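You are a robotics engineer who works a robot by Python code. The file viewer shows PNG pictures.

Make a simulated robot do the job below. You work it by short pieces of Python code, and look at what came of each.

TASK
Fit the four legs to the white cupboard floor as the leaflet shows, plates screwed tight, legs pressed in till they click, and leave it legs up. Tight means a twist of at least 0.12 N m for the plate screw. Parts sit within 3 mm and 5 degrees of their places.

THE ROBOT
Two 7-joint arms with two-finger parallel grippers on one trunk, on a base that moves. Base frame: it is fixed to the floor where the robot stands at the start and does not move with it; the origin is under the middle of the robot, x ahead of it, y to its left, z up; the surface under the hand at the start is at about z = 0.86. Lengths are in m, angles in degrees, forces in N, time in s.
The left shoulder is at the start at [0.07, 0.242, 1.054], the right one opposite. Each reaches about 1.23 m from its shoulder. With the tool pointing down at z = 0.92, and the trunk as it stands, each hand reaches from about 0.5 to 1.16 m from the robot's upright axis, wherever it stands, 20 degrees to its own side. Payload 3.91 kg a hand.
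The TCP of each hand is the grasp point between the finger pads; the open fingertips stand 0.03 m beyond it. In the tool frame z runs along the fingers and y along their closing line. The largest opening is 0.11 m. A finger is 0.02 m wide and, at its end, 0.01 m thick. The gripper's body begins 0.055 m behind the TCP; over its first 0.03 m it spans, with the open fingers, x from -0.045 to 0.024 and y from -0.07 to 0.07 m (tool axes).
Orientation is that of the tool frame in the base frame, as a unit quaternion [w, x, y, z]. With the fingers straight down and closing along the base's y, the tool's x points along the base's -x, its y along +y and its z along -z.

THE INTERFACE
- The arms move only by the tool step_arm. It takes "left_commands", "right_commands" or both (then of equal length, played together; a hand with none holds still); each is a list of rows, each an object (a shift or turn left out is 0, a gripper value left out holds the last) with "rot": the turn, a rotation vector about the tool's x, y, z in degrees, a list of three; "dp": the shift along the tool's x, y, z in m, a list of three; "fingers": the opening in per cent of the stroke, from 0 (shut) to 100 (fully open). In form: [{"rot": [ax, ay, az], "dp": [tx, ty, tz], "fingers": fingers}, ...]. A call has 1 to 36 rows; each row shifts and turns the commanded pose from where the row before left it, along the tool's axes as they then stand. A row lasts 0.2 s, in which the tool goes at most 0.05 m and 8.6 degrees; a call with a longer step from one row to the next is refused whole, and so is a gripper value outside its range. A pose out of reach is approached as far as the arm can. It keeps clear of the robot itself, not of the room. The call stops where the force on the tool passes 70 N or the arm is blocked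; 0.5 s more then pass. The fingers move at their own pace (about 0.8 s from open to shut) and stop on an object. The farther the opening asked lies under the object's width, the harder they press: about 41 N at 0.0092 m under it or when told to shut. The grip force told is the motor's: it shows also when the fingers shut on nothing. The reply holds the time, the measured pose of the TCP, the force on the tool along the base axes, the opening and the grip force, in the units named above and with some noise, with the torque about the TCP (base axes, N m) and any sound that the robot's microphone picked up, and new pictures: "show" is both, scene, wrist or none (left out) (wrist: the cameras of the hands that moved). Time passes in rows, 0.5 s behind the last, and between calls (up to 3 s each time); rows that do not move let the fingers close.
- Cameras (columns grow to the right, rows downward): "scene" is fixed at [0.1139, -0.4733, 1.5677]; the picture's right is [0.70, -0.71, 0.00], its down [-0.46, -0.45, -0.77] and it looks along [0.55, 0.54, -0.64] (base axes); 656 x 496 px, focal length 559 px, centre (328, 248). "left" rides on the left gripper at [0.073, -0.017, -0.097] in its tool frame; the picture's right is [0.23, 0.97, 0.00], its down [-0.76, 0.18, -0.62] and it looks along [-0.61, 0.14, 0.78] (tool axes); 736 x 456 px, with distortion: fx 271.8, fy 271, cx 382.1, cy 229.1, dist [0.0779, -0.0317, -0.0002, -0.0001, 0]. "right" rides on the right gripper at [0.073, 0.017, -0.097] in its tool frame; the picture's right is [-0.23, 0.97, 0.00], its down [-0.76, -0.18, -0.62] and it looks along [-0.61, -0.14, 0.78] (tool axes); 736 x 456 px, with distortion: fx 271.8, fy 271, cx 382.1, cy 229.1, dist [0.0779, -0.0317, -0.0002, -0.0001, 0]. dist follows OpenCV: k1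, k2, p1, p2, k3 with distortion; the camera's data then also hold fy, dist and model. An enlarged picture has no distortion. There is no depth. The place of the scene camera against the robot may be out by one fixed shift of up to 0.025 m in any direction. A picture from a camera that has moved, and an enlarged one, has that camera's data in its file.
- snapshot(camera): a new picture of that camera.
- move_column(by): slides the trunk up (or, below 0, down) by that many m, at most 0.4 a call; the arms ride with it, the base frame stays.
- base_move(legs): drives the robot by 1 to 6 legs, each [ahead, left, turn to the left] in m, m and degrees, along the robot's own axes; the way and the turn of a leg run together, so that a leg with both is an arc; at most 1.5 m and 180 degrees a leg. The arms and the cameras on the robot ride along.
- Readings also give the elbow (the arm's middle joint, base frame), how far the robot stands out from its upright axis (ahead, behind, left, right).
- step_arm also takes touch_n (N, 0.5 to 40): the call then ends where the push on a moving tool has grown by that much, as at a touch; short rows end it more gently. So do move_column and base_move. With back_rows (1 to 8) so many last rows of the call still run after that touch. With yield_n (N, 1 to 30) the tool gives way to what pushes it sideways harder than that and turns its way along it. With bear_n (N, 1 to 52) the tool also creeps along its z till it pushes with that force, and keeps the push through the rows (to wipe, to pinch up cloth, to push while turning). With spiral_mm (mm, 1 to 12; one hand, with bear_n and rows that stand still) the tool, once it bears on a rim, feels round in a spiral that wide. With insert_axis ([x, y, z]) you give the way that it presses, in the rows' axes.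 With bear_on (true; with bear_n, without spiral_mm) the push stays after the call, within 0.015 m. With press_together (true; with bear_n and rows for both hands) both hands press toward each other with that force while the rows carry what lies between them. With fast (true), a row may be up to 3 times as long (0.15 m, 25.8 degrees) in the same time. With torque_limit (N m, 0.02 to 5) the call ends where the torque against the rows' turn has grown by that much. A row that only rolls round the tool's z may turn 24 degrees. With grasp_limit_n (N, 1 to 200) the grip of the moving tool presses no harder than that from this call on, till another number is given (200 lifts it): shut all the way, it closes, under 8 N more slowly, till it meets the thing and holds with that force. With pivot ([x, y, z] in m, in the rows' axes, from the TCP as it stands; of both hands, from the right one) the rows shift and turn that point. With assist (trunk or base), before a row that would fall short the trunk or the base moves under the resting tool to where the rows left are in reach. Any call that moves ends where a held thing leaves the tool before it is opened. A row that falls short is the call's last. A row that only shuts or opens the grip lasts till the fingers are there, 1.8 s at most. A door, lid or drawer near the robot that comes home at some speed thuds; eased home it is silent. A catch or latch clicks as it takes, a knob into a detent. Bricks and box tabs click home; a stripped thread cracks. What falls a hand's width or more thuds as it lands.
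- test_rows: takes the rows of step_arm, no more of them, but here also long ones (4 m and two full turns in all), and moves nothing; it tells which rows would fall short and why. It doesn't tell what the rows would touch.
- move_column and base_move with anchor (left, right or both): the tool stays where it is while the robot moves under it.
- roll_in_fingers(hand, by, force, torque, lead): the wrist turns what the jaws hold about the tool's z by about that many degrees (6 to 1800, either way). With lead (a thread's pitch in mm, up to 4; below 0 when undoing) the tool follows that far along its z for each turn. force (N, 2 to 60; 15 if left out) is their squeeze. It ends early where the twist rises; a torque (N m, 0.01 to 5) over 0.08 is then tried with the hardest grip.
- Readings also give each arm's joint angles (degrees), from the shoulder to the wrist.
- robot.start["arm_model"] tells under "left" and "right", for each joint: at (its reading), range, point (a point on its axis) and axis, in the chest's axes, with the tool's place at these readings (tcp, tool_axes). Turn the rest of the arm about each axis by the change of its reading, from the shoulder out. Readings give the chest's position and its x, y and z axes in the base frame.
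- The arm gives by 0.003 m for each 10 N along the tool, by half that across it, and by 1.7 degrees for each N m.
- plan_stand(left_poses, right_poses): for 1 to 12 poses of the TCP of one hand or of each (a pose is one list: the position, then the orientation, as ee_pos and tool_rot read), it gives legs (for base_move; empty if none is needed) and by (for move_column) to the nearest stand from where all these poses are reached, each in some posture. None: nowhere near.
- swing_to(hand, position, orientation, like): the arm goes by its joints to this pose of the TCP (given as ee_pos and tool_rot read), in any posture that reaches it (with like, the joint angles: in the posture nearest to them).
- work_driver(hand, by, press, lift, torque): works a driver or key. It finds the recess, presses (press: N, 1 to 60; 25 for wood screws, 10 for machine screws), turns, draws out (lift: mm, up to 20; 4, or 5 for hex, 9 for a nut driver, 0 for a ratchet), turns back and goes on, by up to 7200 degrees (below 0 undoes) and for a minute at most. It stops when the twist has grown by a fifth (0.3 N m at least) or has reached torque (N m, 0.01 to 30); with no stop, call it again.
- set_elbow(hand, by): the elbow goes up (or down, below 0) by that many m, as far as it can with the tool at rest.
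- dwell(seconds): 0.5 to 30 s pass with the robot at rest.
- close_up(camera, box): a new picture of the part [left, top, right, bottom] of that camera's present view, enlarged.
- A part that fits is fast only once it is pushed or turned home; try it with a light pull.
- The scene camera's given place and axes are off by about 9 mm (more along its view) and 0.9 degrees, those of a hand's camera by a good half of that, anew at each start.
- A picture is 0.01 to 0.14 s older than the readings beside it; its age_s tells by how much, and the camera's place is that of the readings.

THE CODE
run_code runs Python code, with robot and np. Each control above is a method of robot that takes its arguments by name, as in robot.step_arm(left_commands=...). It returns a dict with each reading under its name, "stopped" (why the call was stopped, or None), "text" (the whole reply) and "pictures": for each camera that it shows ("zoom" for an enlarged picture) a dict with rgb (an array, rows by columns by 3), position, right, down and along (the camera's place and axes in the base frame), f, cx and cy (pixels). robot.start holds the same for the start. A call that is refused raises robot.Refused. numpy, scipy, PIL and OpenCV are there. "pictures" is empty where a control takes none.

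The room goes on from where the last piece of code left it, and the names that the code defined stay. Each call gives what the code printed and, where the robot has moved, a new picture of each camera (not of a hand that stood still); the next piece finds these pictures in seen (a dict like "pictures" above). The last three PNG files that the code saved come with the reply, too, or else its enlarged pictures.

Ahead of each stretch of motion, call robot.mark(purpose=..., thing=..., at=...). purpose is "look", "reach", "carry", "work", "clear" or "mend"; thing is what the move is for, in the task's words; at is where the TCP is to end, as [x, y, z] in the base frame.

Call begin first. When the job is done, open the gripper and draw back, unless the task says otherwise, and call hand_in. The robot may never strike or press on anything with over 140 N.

Request:
begin()

```text
The code runs in /workdir/runs/start0.
t: 0.0
left_ee_pos: [0.6876, 0.274, 1.1725]
left_tool_rot: [0.0, 0.0, 1.0, -0.001]
left_force: [-0.2, 0.0, 0.5]
left_wrist_torque: [0.01, 0.01, 0.08]
left_width: 0.1098
left_grip_force: 0.0
left_joint angles: [102.2, 51.4, -70.1, 106.5, 106.6, -115.3, 60.2]
left_elbow: [0.425, 0.6411, 1.1421]
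right_ee_pos: [0.6121, -0.1908, 1.2102]
right_tool_rot: [0.0, 0.001, 1.0, 0.0]
right_force: [0.0, 0.1, 0.6]
right_wrist_torque: [0.01, 0.02, -0.03]
right_width: 0.1099
right_grip_force: 0.0
right_joint angles: [106.1, 46.4, -68.1, 112.9, -65.1, 115.2, -105.7]
right_elbow: [0.4474, -0.6086, 1.177]
trunk travel left (down, up): [-0.499, 0.441]
robot x, y, heading: [-0.0026, -0.0012, -0.1]
stands out: [0.751, 0.27, 0.737, 0.701]
chest position: [0.0086, 0.0008, 1.0517]
chest axes: [[1.0, 0.0, -0.0091], [0.0, 1.0, -0.0004], [0.0091, 0.0004, 1.0]]
at 0 s; pictures: scene, right, left
```

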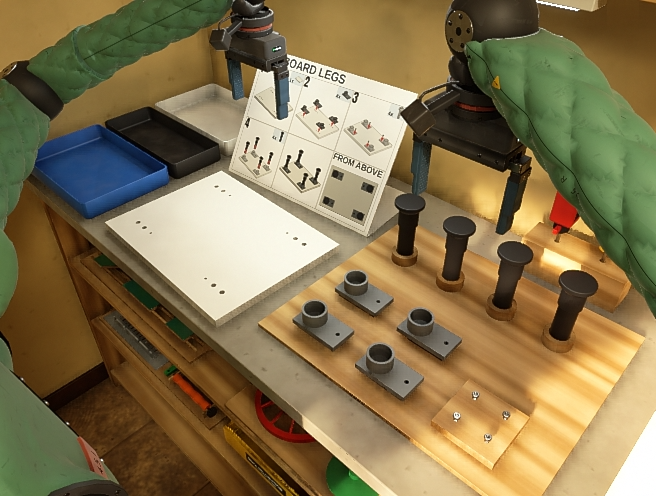

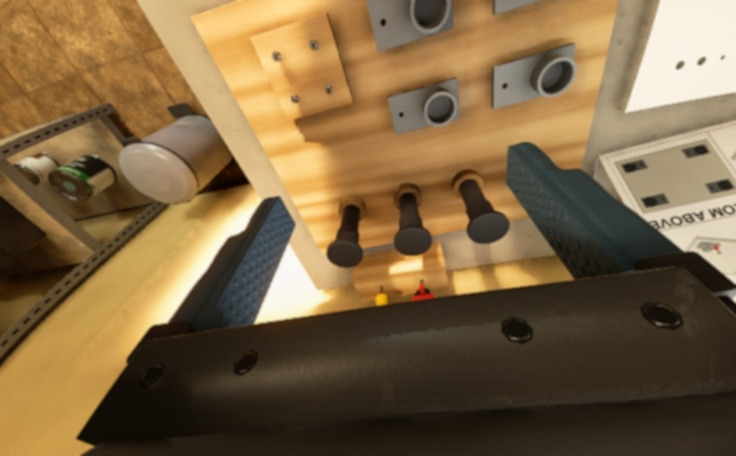

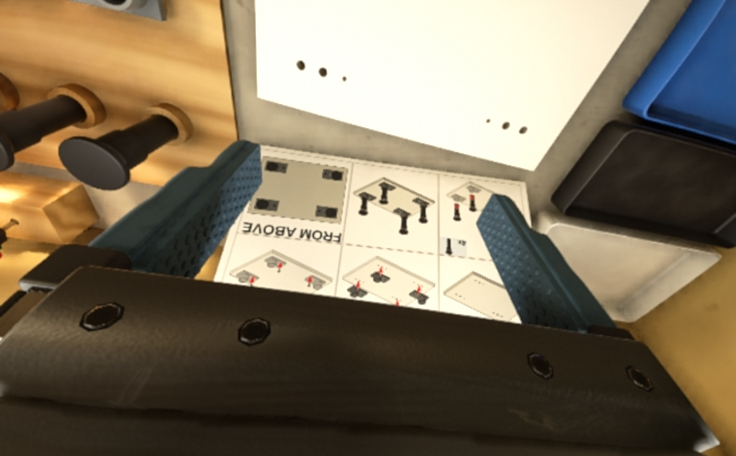

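```python
from PIL import Image
import cv2, json
print(robot.start.keys())
print(robot.start['arm_model'])
for k,v in robot.start['pictures'].items():
    print(k,{a:b for a,b in v.items() if a!='rgb'})
def cu(cam,box,name=None):
    r=robot.close_up(camera=cam,box=box)
    p=r['pictures']['zoom']
    if name: Image.fromarray(p['rgb']).save(name)
    return p
p=cu('scene',[225,50,425,240],'a.png')
print({a:b for a,b in p.items() if a!='rgb'},p['rgb'].shape)
p=cu('scene',[290,70,410,170],'b.png')
p=cu('scene',[225,110,345,210],'c.png')
```

```text
dict_keys(['stopped', 'text', 't', 'left_ee_pos', 'left_tool_rot', 'left_force', 'left_wrist_torque', 'left_width', 'left_grip_force', 'left_joint angles', 'left_elbow', 'right_ee_pos', 'right_tool_rot', 'right_force', 'right_wrist_torque', 'right_width', 'right_grip_force', 'right_joint angles', 'right_elbow', 'trunk travel left (down, up)', 'robot x, y, heading', 'stands out', 'chest position', 'chest axes', 'pictures', 'arm_model'])
{'left': {'at': [102.18, 51.35, -70.1, 106.48, 106.61, -115.28, 60.22], 'range': [[-66.0, 170.0], [-23.0, 147.0], [-147.0, 147.0], [2.0, 144.0], [-164.0, 164.0], [-115.0, 115.0], [-172.0, 172.0]], 'point': [[0.0604, 0.1554, 0.0014], [0.0604, 0.242, 0.0014], [0.1592, 0.3687, 0.0237], [0.4136, 0.6426, 0.0942], [0.5127, 0.5388, 0.1736], [0.6629, 0.2724, 0.3209], [0.6638, 0.2724, 0.266]], 'axis': [[0.0, -1.0, -0.0004], [-0.2199, -0.0004, 0.9755], [-0.6092, -0.781, -0.1377], [0.4662, -0.2122, -0.8588], [-0.4423, 0.7849, -0.434], [-0.8675, -0.4972, -0.0151], [-0.017, -0.0008, 0.9999]], 'slides': [False, False, False, False, False, False, False], 'tcp': [0.6661, 0.2725, 0.131], 'tool_axes': [[-0.9999, -0.0007, -0.017], [-0.0007, 1.0, 0.0008], [0.017, 0.0008, -0.9999]]}, 'right': {'at': [106.06, 46.4, -68.09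, 112.9, -65.12, 115.19, -105.71], 'range': [[-66.0, 170.0], [-23.0, 147.0], [-147.0, 147.0], [2.0, 144.0], [-164.0, 164.0], [-115.0, 115.0], [-172.0, 172.0]], 'point': [[0.0604, -0.1563, 0.0012], [0.0604, -0.243, 0.0012], [0.1676, -0.3605, 0.0331], [0.4377, -0.6109, 0.1278], [0.5061, -0.4874, 0.2112], [0.5869, -0.1917, 0.3571], [0.5879, -0.1917, 0.3021]], 'axis': [[0.0, -1.0, -0.0004], [0.2854, 0.0004, -0.9584], [0.6609, -0.7243, 0.1965], [-0.5238, -0.2577, 0.812], [0.238, 0.8709, 0.4299], [-0.9624, 0.2712, -0.0166], [0.0173, 0.0001, -0.9999]], 'slides': [False, False, False, False, False, False, False], 'tcp': [0.5902, -0.1917, 0.1671], 'tool_axes': [[-0.9999, 0.0005, -0.0173], [0.0005, 1.0, 0.0002], [0.0173, 0.0001, -0.9999]]}}
scene {'position': array([ 0.1139, -0.4733,  1.5677]), 'right': array([ 0.6992, -0.7149,  0.    ]), 'down': array([-0.4576, -0.4476, -0.7683]), 'along': array([ 0.5493,  0.5372, -0.6401]), 'f': 558.6, 'cx': 328.0, 'cy': 248.0, 'age_s': 0.066}
right {'position': array([ 0.5391, -0.1721,  1.3073]), 'right': array([ 2.276e-01,  9.737e-01, -9.000e-04]), 'down': array([ 0.7626, -0.1776,  0.6219]), 'along': array([ 0.6055, -0.1423, -0.783 ]), 'f': 271.8, 'cx': 382.1, 'cy': 229.1, 'fy': 271.0, 'dist': array([ 0.0779, -0.0317, -0.0002, -0.0001,  0.    ]), 'model': 'radial', 'age_s': 0.04}
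left {'position': array([0.6162, 0.256 , 1.2683]), 'right': array([-2.288e-01,  9.735e-01,  6.000e-04]), 'down': array([0.7622, 0.1787, 0.6222]), 'along': array([ 0.6056,  0.1429, -0.7828]), 'f': 271.8, 'cx': 382.1, 'cy': 229.1, 'fy': 271.0, 'dist': array([ 0.0779, -0.0317, -0.0002, -0.0001,  0.    ]), 'model': 'radial', 'age_s': 0.024}
{'position': array([ 0.1139, -0.4733,  1.5677]), 'right': array([ 0.6992, -0.7149,  0.    ]), 'down': array([-0.4576, -0.4476, -0.7683]), 'along': array([ 0.5493,  0.5372, -0.6401]), 'f': 1458.3, 'cx': 335.8, 'cy': 516.9, 'age_s': 0.066} (496, 656, 3)
at 0 s; pictures: a.png, b.png, c.png
```

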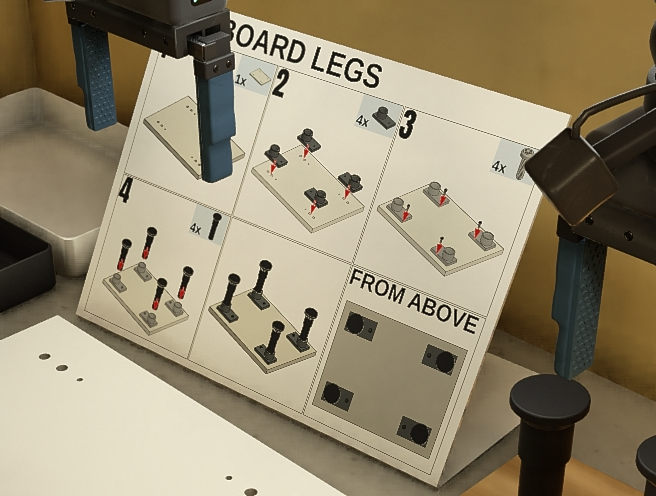

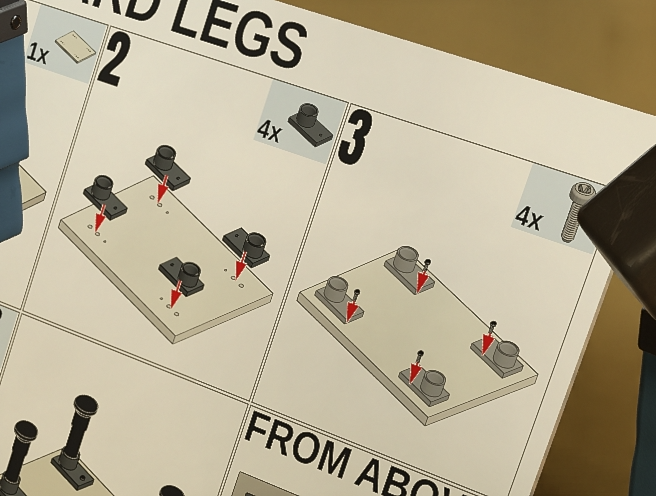

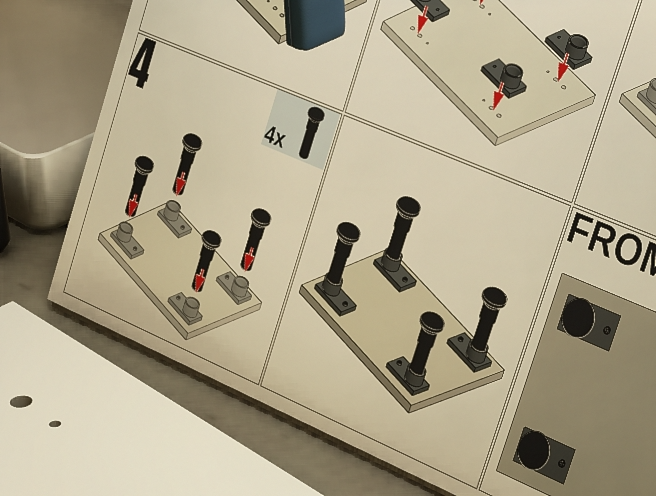

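```python
p=cu('scene',[280,260,470,410],'a.png')
p=cu('scene',[425,370,545,475],'b.png')
p=cu('scene',[490,170,656,330],'c.png')
```

```text
at 0 s; pictures: a.png, b.png, c.png
```

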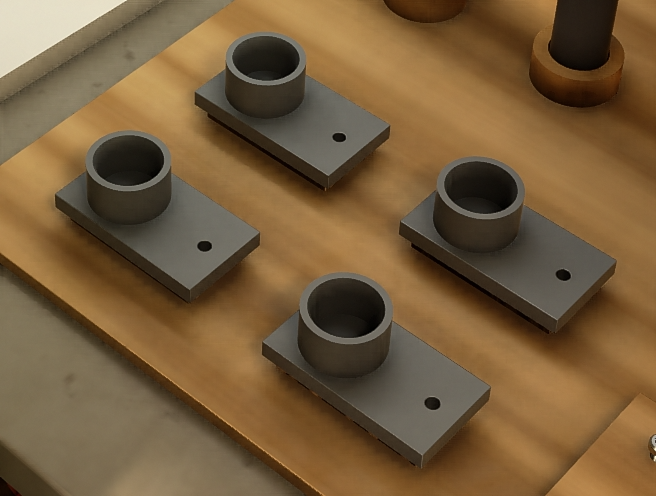

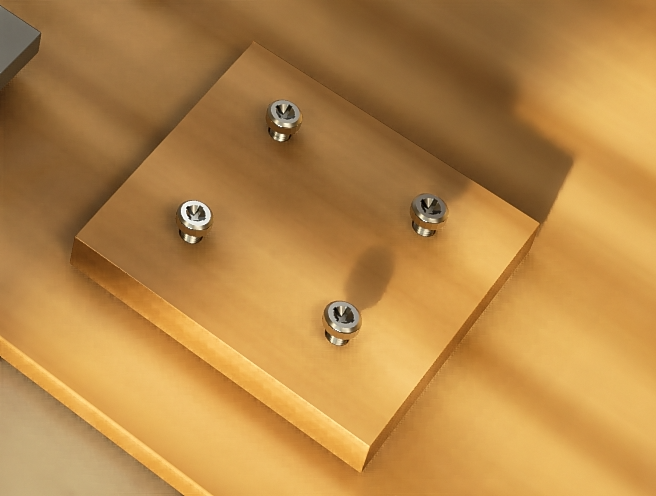

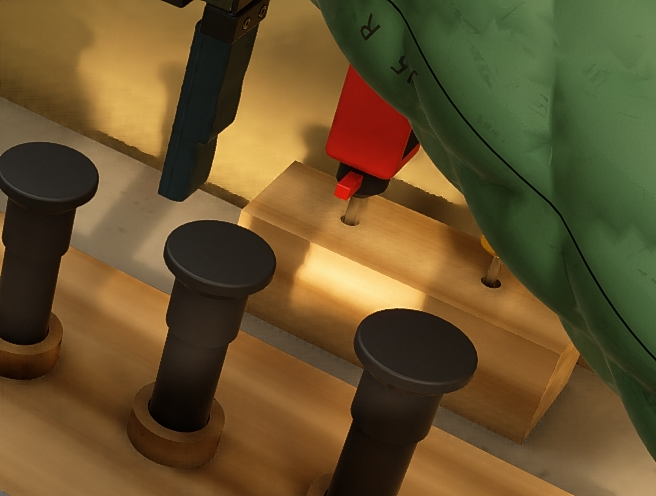

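```python
p=cu('right',[335,225,475,315],'a.png')
p=cu('right',[240,5,380,125],'b.png')
p=cu('left',[0,150,140,290],'c.png')
```

```text
at 0 s; pictures: a.png, b.png, c.png
```

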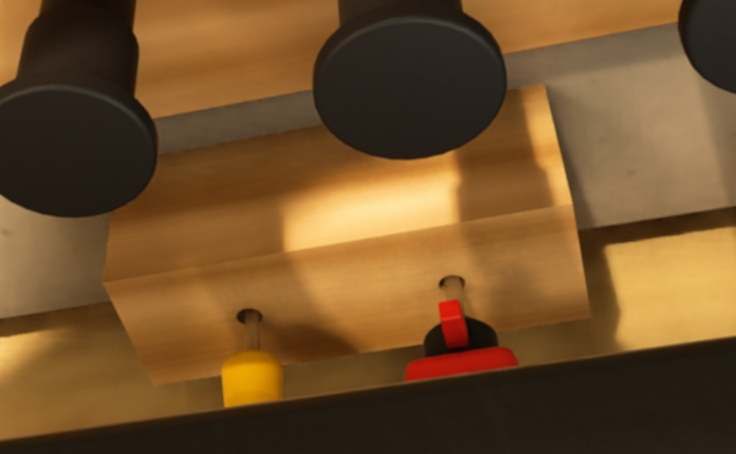

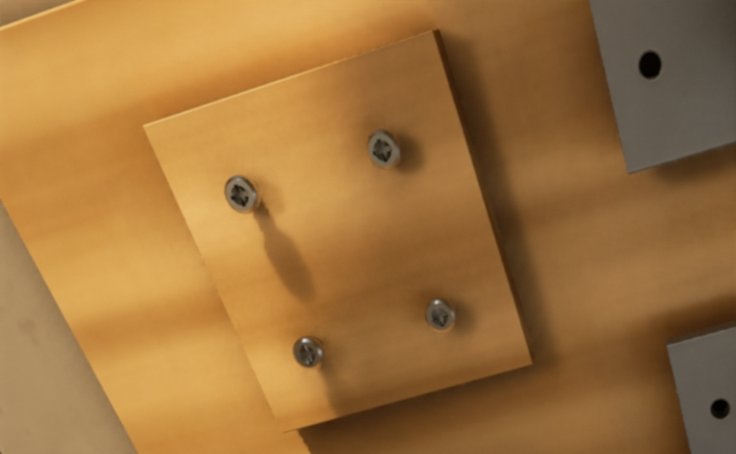

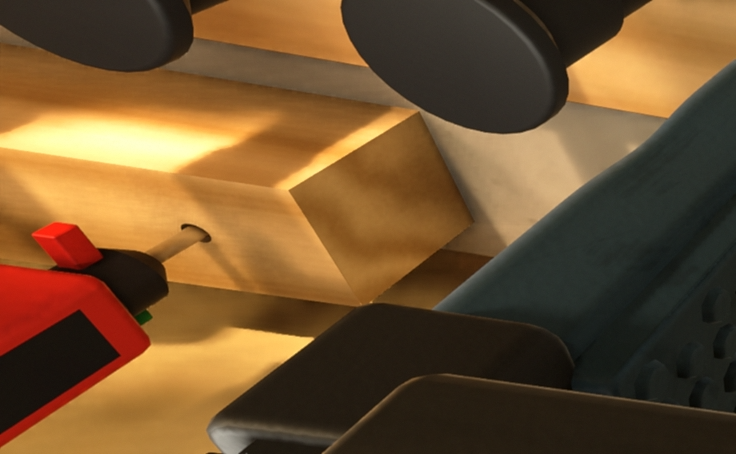

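```python
p=cu('scene',[95,160,345,335],'a.png')
print({a:b for a,b in p.items() if a!='rgb'},p['rgb'].shape)
p=cu('left',[250,30,390,120],'b.png')
print({a:b for a,b in p.items() if a!='rgb'},p['rgb'].shape)
p=cu('left',[230,140,370,250],'c.png')
print({a:b for a,b in p.items() if a!='rgb'},p['rgb'].shape)
import os; print(os.listdir('.'))
```

```text
{'position': array([ 0.1139, -0.4733,  1.5677]), 'right': array([ 0.6992, -0.7149,  0.    ]), 'down': array([-0.4576, -0.4476, -0.7683]), 'along': array([ 0.5493,  0.5372, -0.6401]), 'f': 1465.8, 'cx': 611.4, 'cy': 249.3, 'age_s': 0.066} (496, 656, 3)
{'position': array([0.6162, 0.256 , 1.2683]), 'right': array([-2.288e-01,  9.735e-01,  6.000e-04]), 'down': array([0.7622, 0.1787, 0.6222]), 'along': array([ 0.6056,  0.1429, -0.7828]), 'f': 1423.8, 'cx': 684.9, 'cy': 1013.5, 'age_s': 0.024} (454, 736, 3)
{'position': array([0.6162, 0.256 , 1.2683]), 'right': array([-2.288e-01,  9.735e-01,  6.000e-04]), 'down': array([0.7622, 0.1787, 0.6222]), 'along': array([ 0.6056,  0.1429, -0.7828]), 'f': 1127.3, 'cx': 701.8, 'cy': 367.6, 'age_s': 0.024} (454, 736, 3)
['now.json', '.link', '.new', 'a.png', '.mark', 'c.png', '.shown', 'printed.txt', 'pics', 'b.png']
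at 0 s; pictures: a.png, b.png, c.png
```

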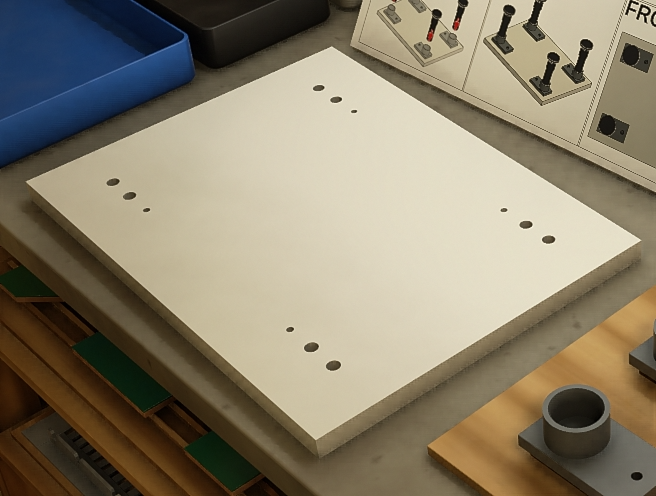

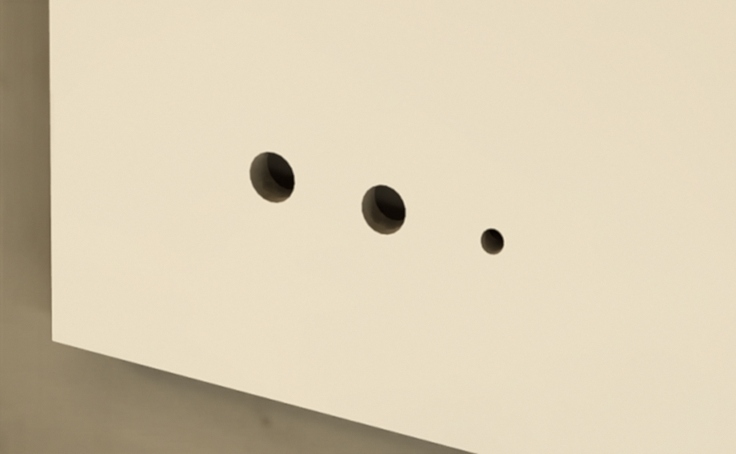

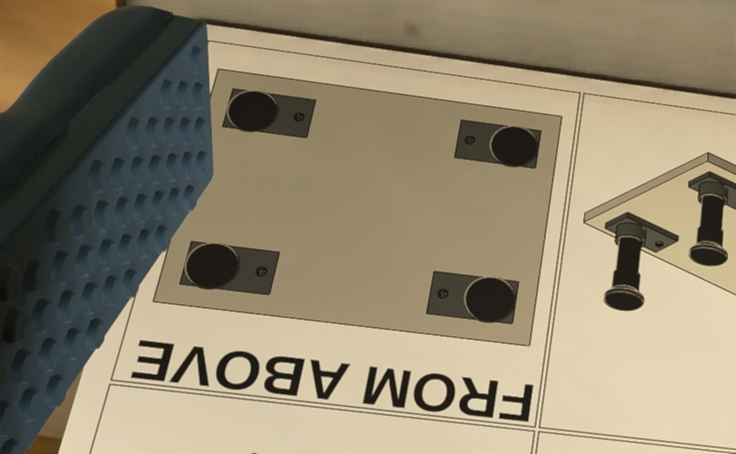

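```python
from scipy.spatial.transform import Rotation as Rot
from scipy.optimize import least_squares
np.set_printoptions(precision=4,suppress=True,linewidth=160)
def q2R(q): return Rot.from_quat([q[1],q[2],q[3],q[0]]).as_matrix()
def R2q(R):
    q=Rot.from_matrix(R).as_quat(); return [q[3],q[0],q[1],q[2]]
def camR(p): return np.stack([p['right'],p['down'],p['along']],1)
def ray(p,uv):
    if 'dist' in p:
        K=np.array([[p['f'],0,p['cx']],[0,p['fy'],p['cy']],[0,0,1]])
        n=cv2.undistortPoints(np.array([[uv]],float),K,np.array(p['dist']))[0,0]
    else: n=np.array([(uv[0]-p['cx'])/p['f'],(uv[1]-p['cy'])/p['f']])
    d=camR(p)@np.array([n[0],n[1],1]); return np.array(p['position']),d/np.linalg.norm(d)
def onz(p,uv,z):
    o,d=ray(p,uv); return o+d*(z-o[2])/d[2]
def proj(p,X):
    c=camR(p).T@(np.array(X)-p['position']); x,y=c[0]/c[2],c[1]/c[2]
    if 'dist' in p:
        k=p['dist']; r2=x*x+y*y; s=1+k[0]*r2+k[1]*r2*r2
        return np.array([p['f']*x*s+p['cx'],p['fy']*y*s+p['cy']])
    return np.array([p['f']*x+p['cx'],p['f']*y+p['cy']])
def tri(rays):
    A=np.zeros((3,3));b=np.zeros(3)
    for o,d in rays:
        M=np.eye(3)-np.outer(d,d);A+=M;b+=M@o
    X=np.linalg.solve(A,b)
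    return X,[np.linalg.norm(np.cross(X-o,d)) for o,d in rays]
S0=robot.start['pictures']
r=robot.snapshot(camera='right'); print(r.keys()); print(r['text'])
r=robot.close_up(camera='right',box=[0,0,100,100]); print(r.keys()); print(r['text'])
print('hole',tri([ray(S0['scene'],(304,244)),ray(S0['left'],(301,65))]))
print('hole',tri([ray(S0['right'],(680,65)),ray(S0['left'],(301,65))]))
print('hole',tri([ray(S0['scene'],(216,186)),ray(S0['left'],(523,130))]))
print('screw',tri([ray(S0['scene'],(456,415)),ray(S0['right'],(314,45))]))
print('screw',tri([ray(S0['scene'],(505,414)),ray(S0['right'],(295,99))]))
print('leg',tri([ray(S0['scene'],(578,283)),ray(S0['right'],(345,254))]))
print('leg',tri([ray(S0['scene'],(409,202)),ray(S0['left'],(94,164))]))
print('sock',tri([ray(S0['scene'],(420,316)),ray(S0['right'],(440,108))]))
```

```text
dict_keys(['stopped', 'text', 'taken', 'pictures'])
taken
dict_keys(['stopped', 'text', '3.88 times; it has an f, cx and cy of its own', 'pictures'])
3.88 times; it has an f, cx and cy of its own
hole (array([0.6977, 0.1673, 0.8564]), [np.float64(0.0017794815725259729), np.float64(0.0017794815725258642)])
hole (array([0.6854, 0.1778, 0.8992]), [np.float64(0.0024252932522717263), np.float64(0.002425293252271677)])
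hole (array([0.7156, 0.4962, 0.8362]), [np.float64(0.0077410144631777904), np.float64(0.007741014463177785)])
screw (array([ 0.5627, -0.2752,  0.8748]), [np.float64(0.010090302379090465), np.float64(0.010090302379090569)])
screw (array([ 0.616 , -0.326 ,  0.8713]), [np.float64(0.007827244571549085), np.float64(0.007827244571548703)])
leg (array([ 0.8406, -0.3084,  0.9677]), [np.float64(6.028768816348775e-06), np.float64(6.028768816311078e-06)])
leg (array([ 0.8075, -0.0026,  0.9928]), [np.float64(0.004906454532058845), np.float64(0.004906454532058887)])
sock (array([ 0.6724, -0.1255,  0.8863]), [np.float64(0.01116922219804443), np.float64(0.011169222198044488)])
at 0 s; pictures: 015_zoom.png
```

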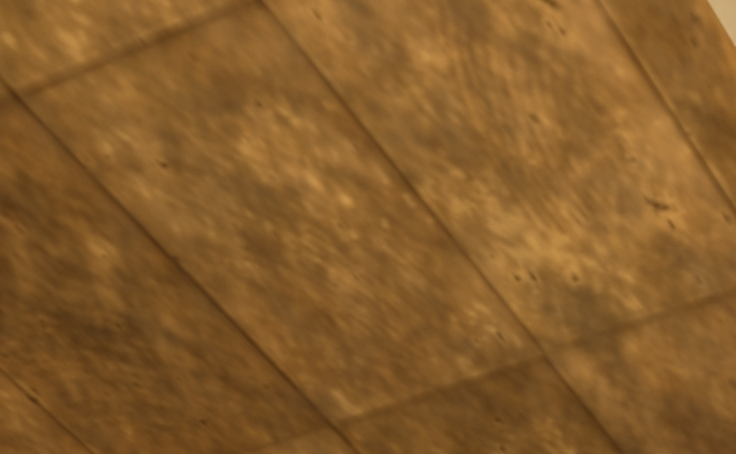

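```python
import time
t=time.time()
def zoom(cam,uv,w=None):
    W,H=(656,496) if cam=='scene' else (736,456)
    if w is None: w=W/6
    h=w*H/W
    l=min(max(uv[0]-w/2,0),W-w); tp=min(max(uv[1]-h/2,0),H-h)
    return cu(cam,[int(l),int(tp),int(l+w),int(tp+h)])
ps=[zoom('right',(680,65)) for i in range(3)]
print(time.time()-t)
for p in ps: print({a:b for a,b in p.items() if a!='rgb'})
Image.fromarray(ps[0]['rgb']).save('a.png')
```

```text
0.9179730415344238
{'position': array([ 0.5391, -0.1721,  1.3073]), 'right': array([ 0.2276,  0.9737, -0.0009]), 'down': array([ 0.7626, -0.1776,  0.6219]), 'along': array([ 0.6055, -0.1423, -0.783 ]), 'f': 1579.7, 'cx': -1280.7, 'cy': 1154.8, 'age_s': 0.04}
{'position': array([ 0.5391, -0.1721,  1.3073]), 'right': array([ 0.2276,  0.9737, -0.0009]), 'down': array([ 0.7626, -0.1776,  0.6219]), 'along': array([ 0.6055, -0.1423, -0.783 ]), 'f': 1579.7, 'cx': -1280.7, 'cy': 1154.8, 'age_s': 0.04}
{'position': array([ 0.5391, -0.1721,  1.3073]), 'right': array([ 0.2276,  0.9737, -0.0009]), 'down': array([ 0.7626, -0.1776,  0.6219]), 'along': array([ 0.6055, -0.1423, -0.783 ]), 'f': 1579.7, 'cx': -1280.7, 'cy': 1154.8, 'age_s': 0.04}
at 0 s; pictures: a.png
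```

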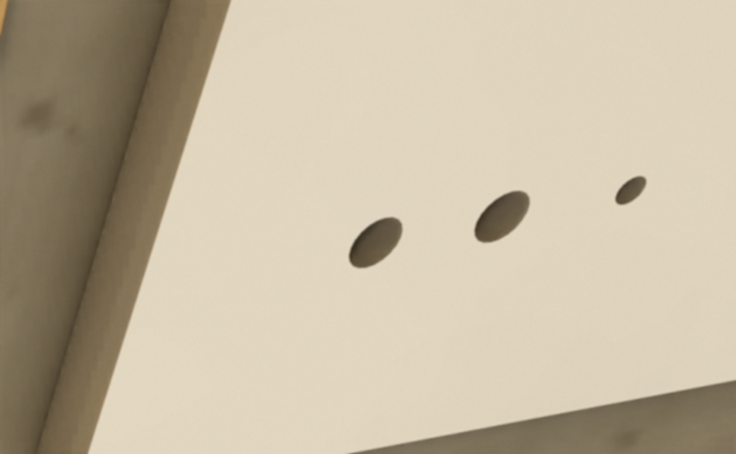

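```python
VIEWS={}; OBS=[]
def addview(vid,cam,p):
    VIEWS[vid]=dict(cam=cam,pos=np.array(p['position'],float),R=Rot.from_matrix(camR(p)).as_matrix(),p=p)
for c in ('scene','left','right'): addview(c+'0',c,S0[c])
def norm_uv(p,uv):
    o,d=ray(p,uv); c=np.linalg.inv(camR(p))@d; return c[:2]/c[2]
def addobs(vid,name,p,uv,sig=1.0):
    global OBS
    OBS=[o for o in OBS if not(o[0]==vid and o[1]==name)]
    OBS.append((vid,name,norm_uv(p,uv),sig/p['f']))
def blobs(p,thr=None,amin=30,amax=20000,rel=0.72):
    g=cv2.cvtColor(p['rgb'],cv2.COLOR_RGB2GRAY).astype(np.float32)
    g=cv2.GaussianBlur(g,(0,0),0.8)
    k=2*int(np.sqrt(amax)*0.75)+1
    bg=cv2.morphologyEx(g,cv2.MORPH_CLOSE,cv2.getStructuringElement(cv2.MORPH_ELLIPSE,(k,k)))
    m=(g<bg*rel).astype(np.uint8)
    cs,_=cv2.findContours(m,cv2.RETR_EXTERNAL,cv2.CHAIN_APPROX_NONE)
    out=[]
    for c in cs:
        a=cv2.contourArea(c)
        if a<amin or a>amax or len(c)<8: continue
        (x,y),(w,h),an=cv2.fitEllipse(c)
        if abs(np.pi*w*h/4/a-1)<0.08 and min(w,h)/max(w,h)>0.3: out.append((x,y,w+1,h+1,an))
    return out
def to_zoom(pfull,uv,pz):
    n=norm_uv(pfull,uv); return np.array([pz['f']*n[0]+pz['cx'],pz['f']*n[1]+pz['cy']])
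def sheet(ims,name,cols=4):
    h=max(i.shape[0] for i in ims);w=max(i.shape[1] for i in ims)
    rows=(len(ims)+cols-1)//cols
    S=np.zeros((rows*h,cols*w,3),np.uint8)
    for i,im in enumerate(ims): S[(i//cols)*h:(i//cols)*h+im.shape[0],(i%cols)*w:(i%cols)*w+im.shape[1]]=im
    Image.fromarray(S).save(name)
def crop(im,c,s=80):
    im=cv2.copyMakeBorder(im,s,s,s,s,cv2.BORDER_CONSTANT); x,y=int(round(c[0])),int(round(c[1]))
    x=min(max(x,0),im.shape[1]-2*s);y=min(max(y,0),im.shape[0]-2*s)
    return im[y:y+2*s,x:x+2*s].copy()
def hole_obs(vid,name,uv,rel=0.72,amax=5000,maxd=40):
    v=VIEWS[vid]; pz=zoom(v['cam'],uv); c=to_zoom(v['p'],uv,pz)
    bs=blobs(pz,rel=rel,amax=amax); im=pz['rgb'].copy()
    if bs:
        b=min(bs,key=lambda b:np.hypot(b[0]-c[0],b[1]-c[1]))
    if not bs or np.hypot(b[0]-c[0],b[1]-c[1])>maxd:
        print('miss',vid,name); cr=crop(im,c); cv2.putText(cr,'MISS '+name,(2,12),0,0.45,(255,0,0),1); return cr
    addobs(vid,name,pz,b[:2],0.5)
    cv2.ellipse(im,(b[:2],b[2:4],b[4]),(0,255,0),1)
    cr=crop(im,b[:2]); cv2.putText(cr,vid+' '+name,(2,12),0,0.45,(255,0,0),1); return cr
def z2s(u,v): return (95+u/2.624,247.5+(v-248)/2.624)
H={'A0':(333,365),'A1':(311,347),'A2':(290,329),'B0':(548,239),'B1':(526,224),'B2':(504,210),'C0':(319,88),'C1':(336,99),'C2':(354,111),'D0':(113,182),'D1':(129,195),'D2':(146,210)}
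ims=[hole_obs('scene0',k,z2s(*v),maxd=20) for k,v in H.items()]
for k,v in {'B0':(301,65),'B1':(323,72),'B2':(344,78),'C0':(523,130),'C1':(506,125),'C2':(488,121)}.items(): ims.append(hole_obs('left0',k,v))
for k,v in {'B0':(680,65),'B1':(701,61),'B2':(722,57)}.items(): ims.append(hole_obs('right0',k,v))
# plates: P1 near-left, P2 far-left, P3 near-right, P4 far-right
for k,v in {'P1h':(338,334),'P2h':(378,301),'P3h':(406,382),'P4h':(446,343)}.items(): ims.append(hole_obs('scene0',k,v,rel=0.6))
for k,v in {'P2h':(504,87),'P3h':(383,22),'P4h':(401,114)}.items(): ims.append(hole_obs('right0',k,v,rel=0.6))
sheet(ims,'a.png',7)
```

```text
at 0 s; pictures: a.png
```

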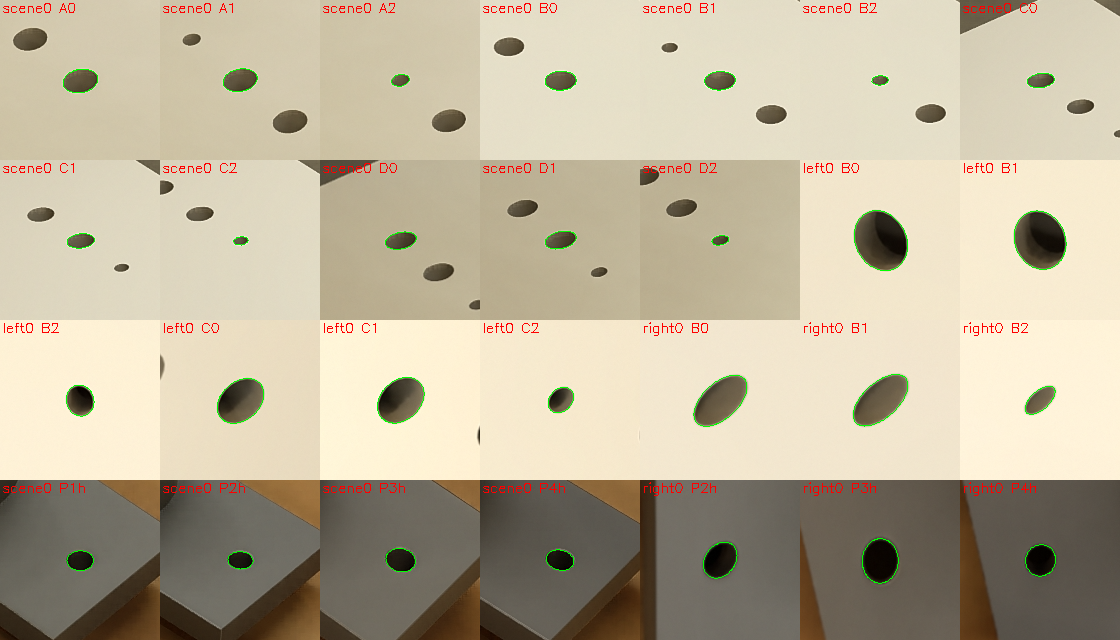

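```python
PICK=[]
def picks(items,name,s=60,up=2,cols=5):
    global PICK,PCFG
    PICK=[];ims=[];PCFG=(s,up,cols)
    for vid,nm,uv in items:
        v=VIEWS[vid]; pz=zoom(v['cam'],uv); c=np.round(to_zoom(v['p'],uv,pz))
        c=np.clip(c,0,[pz['rgb'].shape[1],pz['rgb'].shape[0]])
        cr=cv2.resize(crop(pz['rgb'],c,s),None,fx=up,fy=up,interpolation=cv2.INTER_CUBIC)
        cv2.putText(cr,vid+' '+nm,(2,12),0,0.45,(255,0,0),1); ims.append(cr); PICK.append((vid,nm,pz,c))
    sheet(ims,name,cols)
def setpicks(pts,sig=1.2):
    s,up,cols=PCFG
    for (x,y) in pts:
        i=int(y//(2*s*up))*cols+int(x//(2*s*up)); vid,nm,pz,c=PICK[i]
        uv=c-s+(np.array([x%(2*s*up),y%(2*s*up)])+0.5)/up-0.5
        addobs(vid,nm,pz,uv,sig)
picks([('scene0','cB',(339,244)),('left0','cB',(257,97)),('right0','cB',(626,111)),('scene0','cC',(221,171)),('left0','cC',(533,170)),
('scene0','cA',(215,321)),('scene0','cD',(105,222)),('scene0','S1',(456,415)),('right0','S1',(314,45)),('scene0','S2',(476,394)),
('right0','S2',(329,89)),('scene0','S3',(487,437)),('right0','S3',(277,56)),('scene0','S4',(506,414)),('right0','S4',(295,99)),
('scene0','dh',(558,238)),('right0','dh',(422,279)),('left0','dh',(14,221)),('scene0','rk1',(521,235)),('right0','rk1',(446,264)),('left0','rk1',(39,207)),
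('scene0','tr1',(400,217)),('left0','tr1',(241,191)),('scene0','lf1',(367,237)),('right0','lf1',(599,156))],'a.png')
```

```text
at 0 s; pictures: a.png
```

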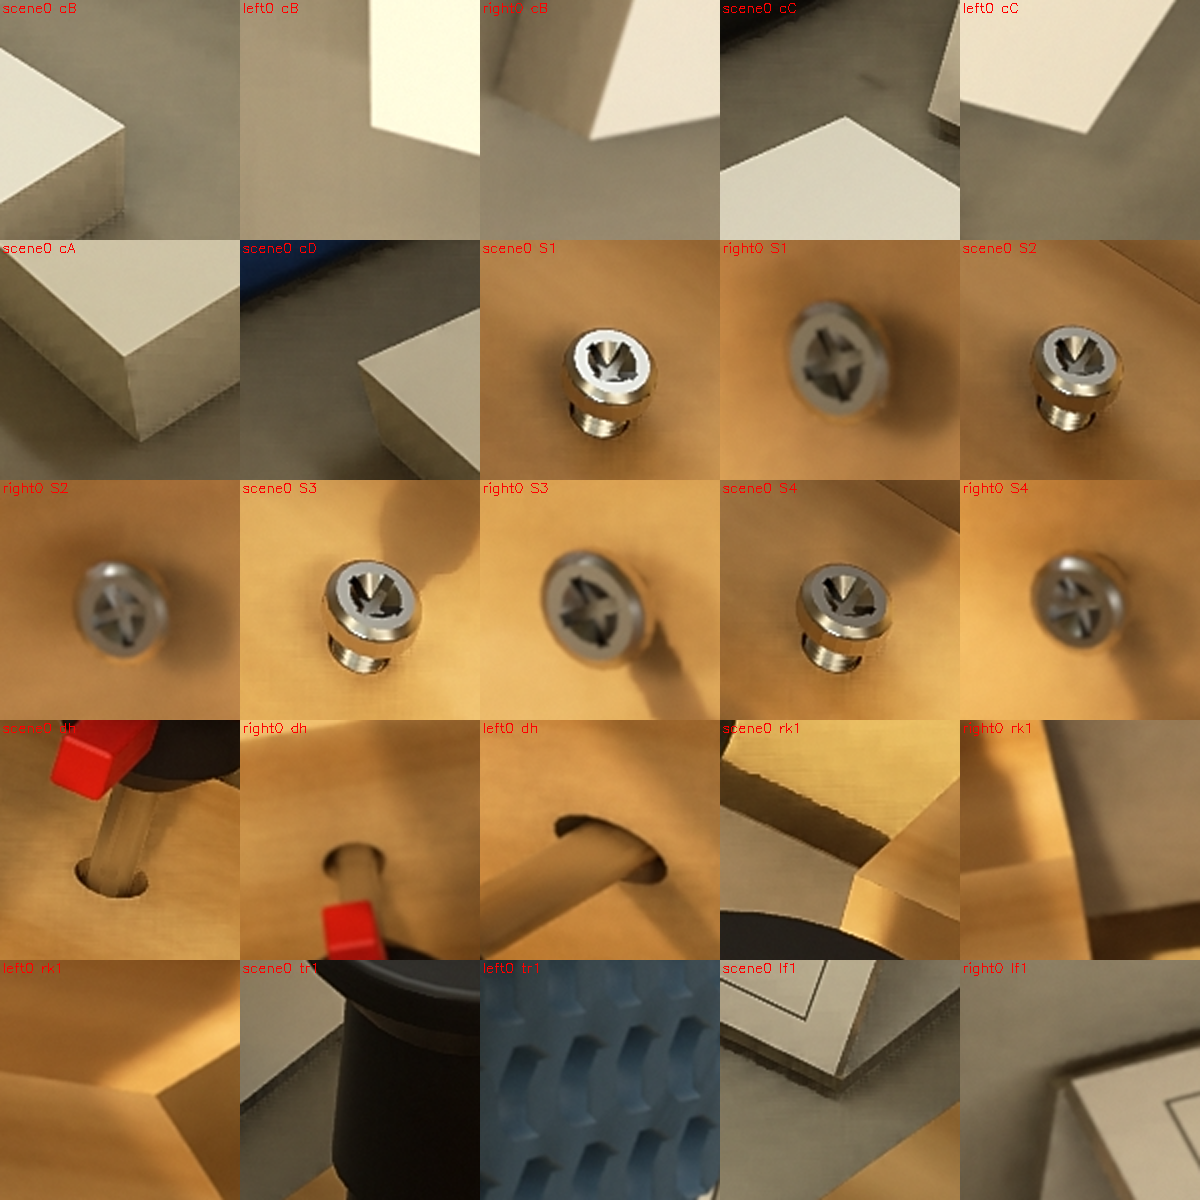

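```python
setpicks([(125,127),(371,126),(589,140),(846,116),(1087,134),(125,356),(357,363),(611,361),(833,365),(1078,358),(119,616),(374,593),(589,614),(847,596),(1073,608),(111,878),(354,864),(610,849),(855,875),(1074,855),(156,1096),(835,1075),(1071,1081)])
GROUPS={'board':['A0','A1','A2','B0','B1','B2','C0','C1','C2','D0','D1','D2','cA','cB','cC','cD'],'ph':['P1h','P2h','P3h','P4h'],'scr':['S1','S2','S3','S4'],'rack':['dh','rk1']}
CAL={c:np.zeros(6) for c in ('scene','left','right')}; VERR={}; PT={}; EXTRA=[]
def vpose(vid,cal=None,verr=None):
    v=VIEWS[vid]; e=(cal or CAL)[v['cam']]; ve=(verr if verr is not None else VERR).get(vid,np.zeros(6)); e=e+ve
    return v['pos']+v['R']@e[:3], v['R']@Rot.from_rotvec(e[3:]).as_matrix()
def BA(show=True):
    global CAL,VERR,PT
    names=sorted({o[1] for o in OBS}); vids=[v for v in VIEWS if any(o[0]==v for o in OBS) and VIEWS[v]['cam']!='scene']
    for n in names:
        if n not in PT:
            o=[o for o in OBS if o[1]==n][0]; P,R=vpose(o[0]); d=R@np.r_[o[2],1]; PT[n]=P+d*(0.88-P[2])/d[2]
    cams=['scene','left','right']
    x0=np.concatenate([CAL[c] for c in cams]+[VERR.get(v,np.zeros(6)) for v in vids]+[PT[n] for n in names])
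    ni={n:i for i,n in enumerate(names)}; allv=sorted({o[0] for o in OBS}); vi={v:i for i,v in enumerate(allv)}
    oi=np.array([ni[o[1]] for o in OBS]); ov=np.array([vi[o[0]] for o in OBS]); on=np.array([o[2] for o in OBS]); os_=np.array([o[3] for o in OBS])
    def un(x):
        cal={c:x[6*i:6*i+6] for i,c in enumerate(cams)}; k=18
        ve={v:x[k+6*i:k+6*i+6] for i,v in enumerate(vids)}; k+=6*len(vids)
        return cal,ve,x[k:].reshape(-1,3)
    def res(x):
        cal,ve,X=un(x); ps=[vpose(v,cal,ve) for v in allv]; Ps=np.array([p[0] for p in ps]); Rs=np.array([p[1] for p in ps])
        c=np.einsum('nij,ni->nj',Rs[ov],X[oi]-Ps[ov]); r=[((c[:,:2]/c[:,2:]-on)/os_[:,None]).ravel()]
        r.append(cal['scene']/np.r_[[0.013]*3,[np.radians(0.6)]*3])
        for cc in cams[1:]: r.append(cal[cc]/np.r_[[0.003]*3,[np.radians(0.35)]*3])
        for v in vids: r.append(ve[v]/np.r_[[0.0005]*3,[np.radians(0.08)]*3])
        for g,m in GROUPS.items():
            z=np.array([X[ni[n],2] for n in m if n in ni])
            if len(z)>1: r.append((z-z.mean())/0.0002)
        r.append((X[:,2]-0.88)/0.3)
        pt={n:X[i] for n,i in ni.items()}
        for f in EXTRA: r.append(np.atleast_1d(f(pt,cal)))
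        return np.concatenate(r)
    s=least_squares(res,x0,x_scale=1e-3,loss='soft_l1',f_scale=2.0)
    CAL,VERR,X=un(s.x); PT.update({n:X[i] for n,i in ni.items()})
    cov=np.linalg.pinv(s.jac.T@s.jac); sd=np.sqrt(np.diag(cov)); _,_,SD=un(sd)
    r=s.fun[:2*len(OBS)].reshape(-1,2)
    print('cost',round(s.cost,1),'rms',np.sqrt((r**2).mean()).round(2),[(OBS[i][0],OBS[i][1],r[i].round(1)) for i in np.where(np.abs(r).max(1)>3)[0]])
    for c in cams: print(c,CAL[c][:3]*1000,np.degrees(CAL[c][3:]))
    if show:
        for n in names:
            if show is True or n in show: print(n,PT[n],(SD[ni[n]]*1000).round(1))
BA()
for a,b in (('A0','A1'),('A1','A2'),('A0','B0'),('C0','D0'),('B0','C0'),('A0','D0'),('cA','cB'),('cB','cC'),('cC','cD'),('cA','cD'),('S1','S2'),('S1','S3')): d=PT[b]-PT[a];print(a,b,np.linalg.norm(d).round(4),np.degrees(np.arctan2(d[1],d[0])).round(2))
```

```text
cost 5.2 rms 0.17 []
scene [-15.355   -6.4543   0.7242] [ 1.1085 -0.1248  0.2628]
left [ 0.4178 -0.2583 -0.9404] [0.1471 0.2832 0.0789]
right [-0.612   0.5266  1.5554] [-0.1978 -0.2627 -0.095 ]
A0 [0.4912 0.1836 0.8926] [2.6 2.9 4.2]
A1 [0.4919 0.2091 0.8926] [2.6 3.  4.2]
A2 [0.4927 0.2347 0.8926] [2.6 3.2 4.2]
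B0 [0.6874 0.178  0.8927] [2.9 2.8 4.2]
B1 [0.688  0.2036 0.8927] [2.9 2.9 4.2]
B2 [0.6887 0.2291 0.8926] [2.9 3.1 4.2]
C0 [0.6956 0.4728 0.8926] [3.4 5.  4.2]
C1 [0.6949 0.4472 0.8926] [3.3 4.7 4.2]
C2 [0.6942 0.4217 0.8926] [3.3 4.5 4.2]
D0 [0.4994 0.4783 0.8926] [3.1 5.1 4.2]
D1 [0.4987 0.4529 0.8926] [3.  4.8 4.2]
D2 [0.498  0.4273 0.8926] [2.9 4.6 4.2]
P1h [ 0.5533 -0.0401  0.9044] [2.5 2.4 4.2]
P2h [ 0.6562 -0.0383  0.9044] [2.7 2.4 4.2]
P3h [ 0.5557 -0.1776  0.9044] [2.6 2.9 4.2]
P4h [ 0.6585 -0.1756  0.9044] [2.8 2.9 4.2]
S1 [ 0.5574 -0.2638  0.9074] [2.7 3.5 4.2]
S2 [ 0.6063 -0.263   0.9074] [2.8 3.5 4.2]
S3 [ 0.5584 -0.3129  0.9075] [2.8 3.8 4.2]
S4 [ 0.6071 -0.312   0.9075] [2.8 3.8 4.2]
cA [0.4411 0.1358 0.8926] [2.7 2.7 4.2]
cB [0.735  0.1276 0.8926] [3.1 2.6 4.2]
cC [0.7461 0.5207 0.8926] [3.8 5.5 4.2]
cD [0.4516 0.5288 0.8926] [3.3 5.6 4.2]
dh [ 0.971  -0.1953  0.9431] [4.7 3.4 4. ]
lf1 [0.8036 0.1165 0.8802] [3.7 3.  4.7]
rk1 [ 0.9357 -0.1445  0.9431] [4.4 3.1 4. ]
A0 A1 0.0255 88.44
A1 A2 0.0257 88.25
A0 B0 0.1962 -1.61
C0 D0 0.1962 178.38
B0 C0 0.2949 88.4
A0 D0 0.2949 88.4
cA cB 0.2941 -1.6
cB cC 0.3932 88.39
cC cD 0.2945 178.43
cA cD 0.3931 88.46
S1 S2 0.0489 0.99
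S1 S3 0.049 -88.82
at 0 s; pictures: none, as the robot has not moved
```

```python
def sc(pt,cal): return [(np.linalg.norm(pt['A0']-pt['D0'])-0.3)/0.002]
EXTRA=[sc]; BA(['A0','C0','P1h','S1','dh'])
def cpic(vid,p):
    P,R=vpose(vid); q=dict(p); q['position']=P; q['right'],q['down'],q['along']=R.T; return q
def vp(vid,X): return proj(cpic(vid,VIEWS[vid]['p']),X)
def edge_pts(g,uv,nn,w,pol=0):
    ts=np.arange(-w,w+0.01,0.25)
    xy=(uv[:,None,:]+ts[None,:,None]*nn[:,None,:]).astype(np.float32)
    pr=cv2.remap(g,xy[...,0],xy[...,1],cv2.INTER_LINEAR,borderMode=cv2.BORDER_REPLICATE)
    if pr.ndim==2: pr=pr[...,None]
    d=np.gradient(pr,axis=1)
    d=np.linalg.norm(d,axis=2) if pol==0 else pol*d.mean(2)
    from scipy.ndimage import gaussian_filter1d
    d=gaussian_filter1d(d,2,axis=1)*np.exp(-0.5*(ts/(1.2*w))**2)
    k=d.argmax(1); return uv+ts[k][:,None]*nn, d.max(1)
def circ_obs(vid,name,X,r,ws=(8,4,2.5),pol=0,arc=None,add=True,pz=None,fixr=False,sig=0.7):
    v=VIEWS[vid]; X=np.array(X,float)
    th=np.linspace(0,2*np.pi,120,endpoint=False) if arc is None else np.radians(np.linspace(arc[0],arc[1],100))
    C=np.c_[np.cos(th),np.sin(th),0*th]
    if pz is None:
        uv=np.array([vp(vid,X+r*c) for c in C]); W,Hh=(656,496) if v['cam']=='scene' else (736,456)
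        w=max(W/6,np.ptp(uv[:,0])*1.4,np.ptp(uv[:,1])*1.4*W/Hh); pz=zoom(v['cam'],vp(vid,X),w)
    q=cpic(vid,pz); g=cv2.GaussianBlur(pz['rgb'].astype(np.float32),(0,0),0.9)
    for w in ws:
        uv=np.array([proj(q,X+r*c) for c in C]); t=np.gradient(uv,axis=0); nn=np.c_[t[:,1],-t[:,0]]; nn/=np.linalg.norm(nn,axis=1)[:,None]
        nn*=np.sign(((uv-proj(q,X))*nn).sum(1))[:,None]
        e,st=edge_pts(g,uv,nn,w,pol); wt=np.clip(st/np.median(st),0,1)
        def f(x):
            u=np.array([proj(q,np.r_[x[:2],X[2]]+(r if fixr else x[2])*c) for c in C]); return np.r_[((u-e)*nn).sum(1)*wt,(x[2]-r)]
        s=least_squares(f,np.r_[X[:2],r],x_scale=1e-3,loss='cauchy',f_scale=max(0.5,w/5)); X[:2]=s.x[:2]; r=s.x[2]
    im=pz['rgb'].copy(); uv=np.array([proj(q,X+r*c) for c in C])
    for u in uv[::2]: cv2.circle(im,(int(round(u[0])),int(round(u[1]))),1,(0,255,0),-1)
    c=proj(q,X); cr=cv2.resize(crop(im,c,int(np.abs(uv-c).max()*1.25)+5),(240,240)); cv2.putText(cr,vid+' '+name,(2,12),0,0.45,(255,0,0),1)
    if add: addobs(vid,name,pz,c,sig)
    print(vid,name,X,'r',round(r,4),'med',np.median(np.abs(s.fun)).round(2))
    global LASTC; LASTC=(X,r)
    return cr
def draw(vid,pz,polys,col=(0,255,0)):
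    q=cpic(vid,pz); im=pz['rgb'].copy()
    for P in polys:
        uv=np.array([proj(q,x) for x in P]); cv2.polylines(im,[np.round(uv*16).astype(np.int32)],False,col,1,cv2.LINE_AA,4)
    return im
Z={}
Z['sP3']=zoom('scene',(389,372)); Z['rP2']=zoom('right',(535,78),140); Z['sL2']=zoom('scene',(455,255))
Image.fromarray(Z['sP3']['rgb']).save('a.png');Image.fromarray(Z['rP2']['rgb']).save('b.png');Image.fromarray(Z['sL2']['rgb']).save('c.png')
```

```text
cost 6.3 rms 0.17 []
scene [-14.7172  -3.9841  -5.7863] [ 1.1333 -0.16    0.2939]
left [ 2.3913  0.2199 -0.4383] [0.0921 0.3321 0.1345]
right [-2.401   0.7945  1.8272] [-0.1603 -0.2411 -0.0762]
A0 [0.4905 0.1855 0.8887] [2.6 2.8 3.4]
C0 [0.697  0.478  0.8886] [3.2 3.8 3.4]
P1h [ 0.5532 -0.0404  0.9003] [2.5 2.6 3.3]
S1 [ 0.5573 -0.2664  0.9033] [2.7 3.2 3.3]
dh [ 0.9748 -0.1972  0.9394] [4.  3.4 3.2]
at 0 s; pictures: a.png, b.png, c.png
```

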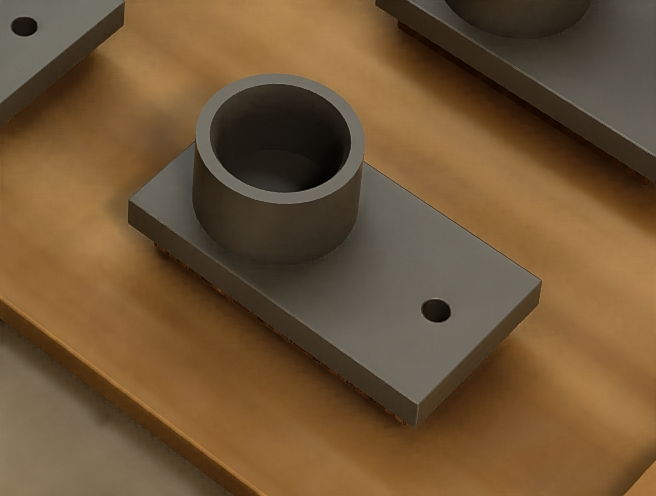

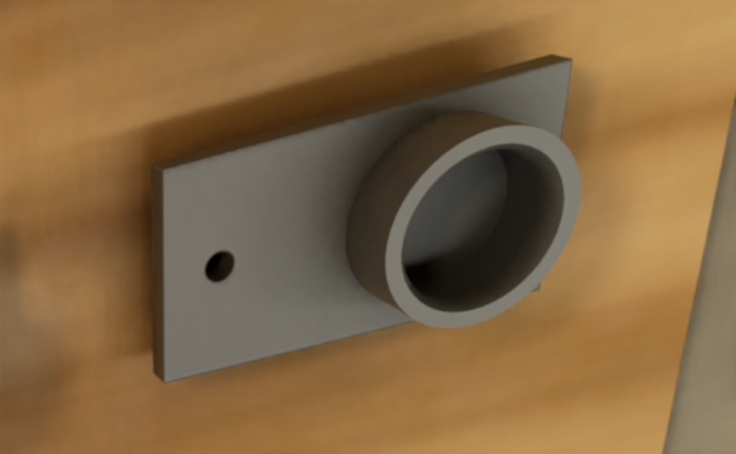

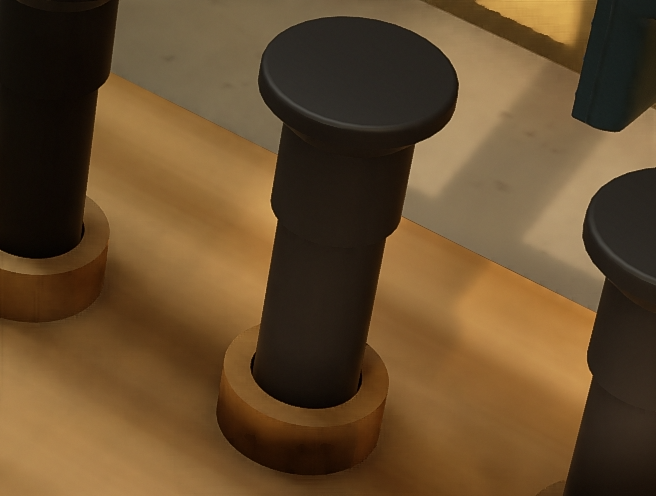

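```python
q=cpic('scene0',Z['sP3']); z=PT['P3h'][2]
cs=[onz(q,u,z) for u in [(128,203),(418,403),(542,280)]]
print(cs,PT['P3h'],np.linalg.norm(cs[0]-cs[1]),np.linalg.norm(cs[2]-cs[1]))
def zof(q,uv,xy):
    o,d=ray(q,uv); t=(np.array(xy[:2])-o[:2])@d[:2]/(d[:2]@d[:2]); return (o+d*t)[2]
print('plate bottom',zof(q,(416,427),cs[1]),zof(q,(129,226),cs[0]))
q2=cpic('right0',Z['rP2']); cs2=[onz(q2,u,z) for u in [(572,59),(163,169),(165,381)]]; print(cs2,PT['P2h'],np.linalg.norm(cs2[0]-cs2[1]),np.linalg.norm(cs2[2]-cs2[1]))
sf=cpic('scene0',S0['scene']); rf=cpic('right0',S0['right']); lf=cpic('left0',S0['left'])
X,_=tri([ray(sf,(356.5,277)),ray(q2,(483,226))]); print('sock',X,_)
ims=[]
for n,uv in {'P1s':(314.5,308),'P2s':(356.5,277),'P3s':(380.5,352.5),'P4s':(421,316)}.items():
    Xs=onz(sf,uv,X[2]); ims.append(circ_obs('scene0',n,Xs,0.017,pol=1))
    if n in('P2s','P4s'): ims.append(circ_obs('right0',n,LASTC[0],0.017,pol=1))
Xl,_=tri([ray(sf,(578,283)),ray(rf,(345,254))]); print('leg',Xl,_)
for n,uv in {'L1':(409,202),'L2':(460,226),'L3':(515.5,253),'L4':(578,283)}.items():
    Xs=onz(sf,uv,Xl[2]); print(n,Xs)
    ims.append(circ_obs('scene0',n,Xs,0.025,add=False))
    ims.append(circ_obs('right0' if n!='L1' else 'left0',n,Xs,0.025,add=False))
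sheet(ims,'a.png',5)
```

```text
[array([ 0.5276, -0.1015,  0.9003]), array([ 0.5307, -0.1932,  0.9003]), array([ 0.5815, -0.1925,  0.9003])] [ 0.5556 -0.1792  0.9003] 0.09179995126710022 0.05077333115446654
plate bottom 0.8908167110094483 0.8911933610476503
[array([0.6302, 0.0401, 0.9003]), array([ 0.6316, -0.0528,  0.9003]), array([ 0.6825, -0.0516,  0.9003])] [ 0.6571 -0.0386  0.9003] 0.092822473815327 0.05086101461843871
sock [0.6543 0.011  0.9281] [np.float64(0.00028063373517642134), np.float64(0.00028063373517641776)]
scene0 P1s [0.5497 0.0084 0.9281] r 0.0176 med 0.01
scene0 P2s [0.653  0.0102 0.9281] r 0.0176 med 0.01
right0 P2s [0.6551 0.0111 0.9281] r 0.0176 med 0.09
scene0 P3s [ 0.5521 -0.1297  0.9281] r 0.0176 med 0.01
scene0 P4s [ 0.6554 -0.1278  0.9281] r 0.0176 med 0.01
right0 P4s [ 0.6575 -0.1264  0.9281] r 0.0175 med 0.07
leg [ 0.8055 -0.2965  1.0089] [np.float64(0.00013276492187596934), np.float64(0.00013276492187598514)]
L1 [0.8021 0.0193 1.0089]
scene0 L1 [0.8049 0.0189 1.0089] r 0.0272 med 0.24
left0 L1 [0.8022 0.0185 1.0089] r 0.0244 med 0.74
L2 [ 0.8043 -0.0881  1.0089]
scene0 L2 [ 0.8062 -0.0862  1.0089] r 0.0275 med 0.22
right0 L2 [ 0.8048 -0.0877  1.0089] r 0.0275 med 0.2
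L3 [ 0.8044 -0.193   1.0089]
scene0 L3 [ 0.8079 -0.1911  1.0089] r 0.0275 med 0.27
right0 L3 [ 0.8065 -0.193   1.0089] r 0.0275 med 0.21
L4 [ 0.8053 -0.2965  1.0089]
scene0 L4 [ 0.8089 -0.296   1.0089] r 0.027 med 0.17
right0 L4 [ 0.8084 -0.2974  1.0089] r 0.027 med 0.24
at 0 s; pictures: a.png
```

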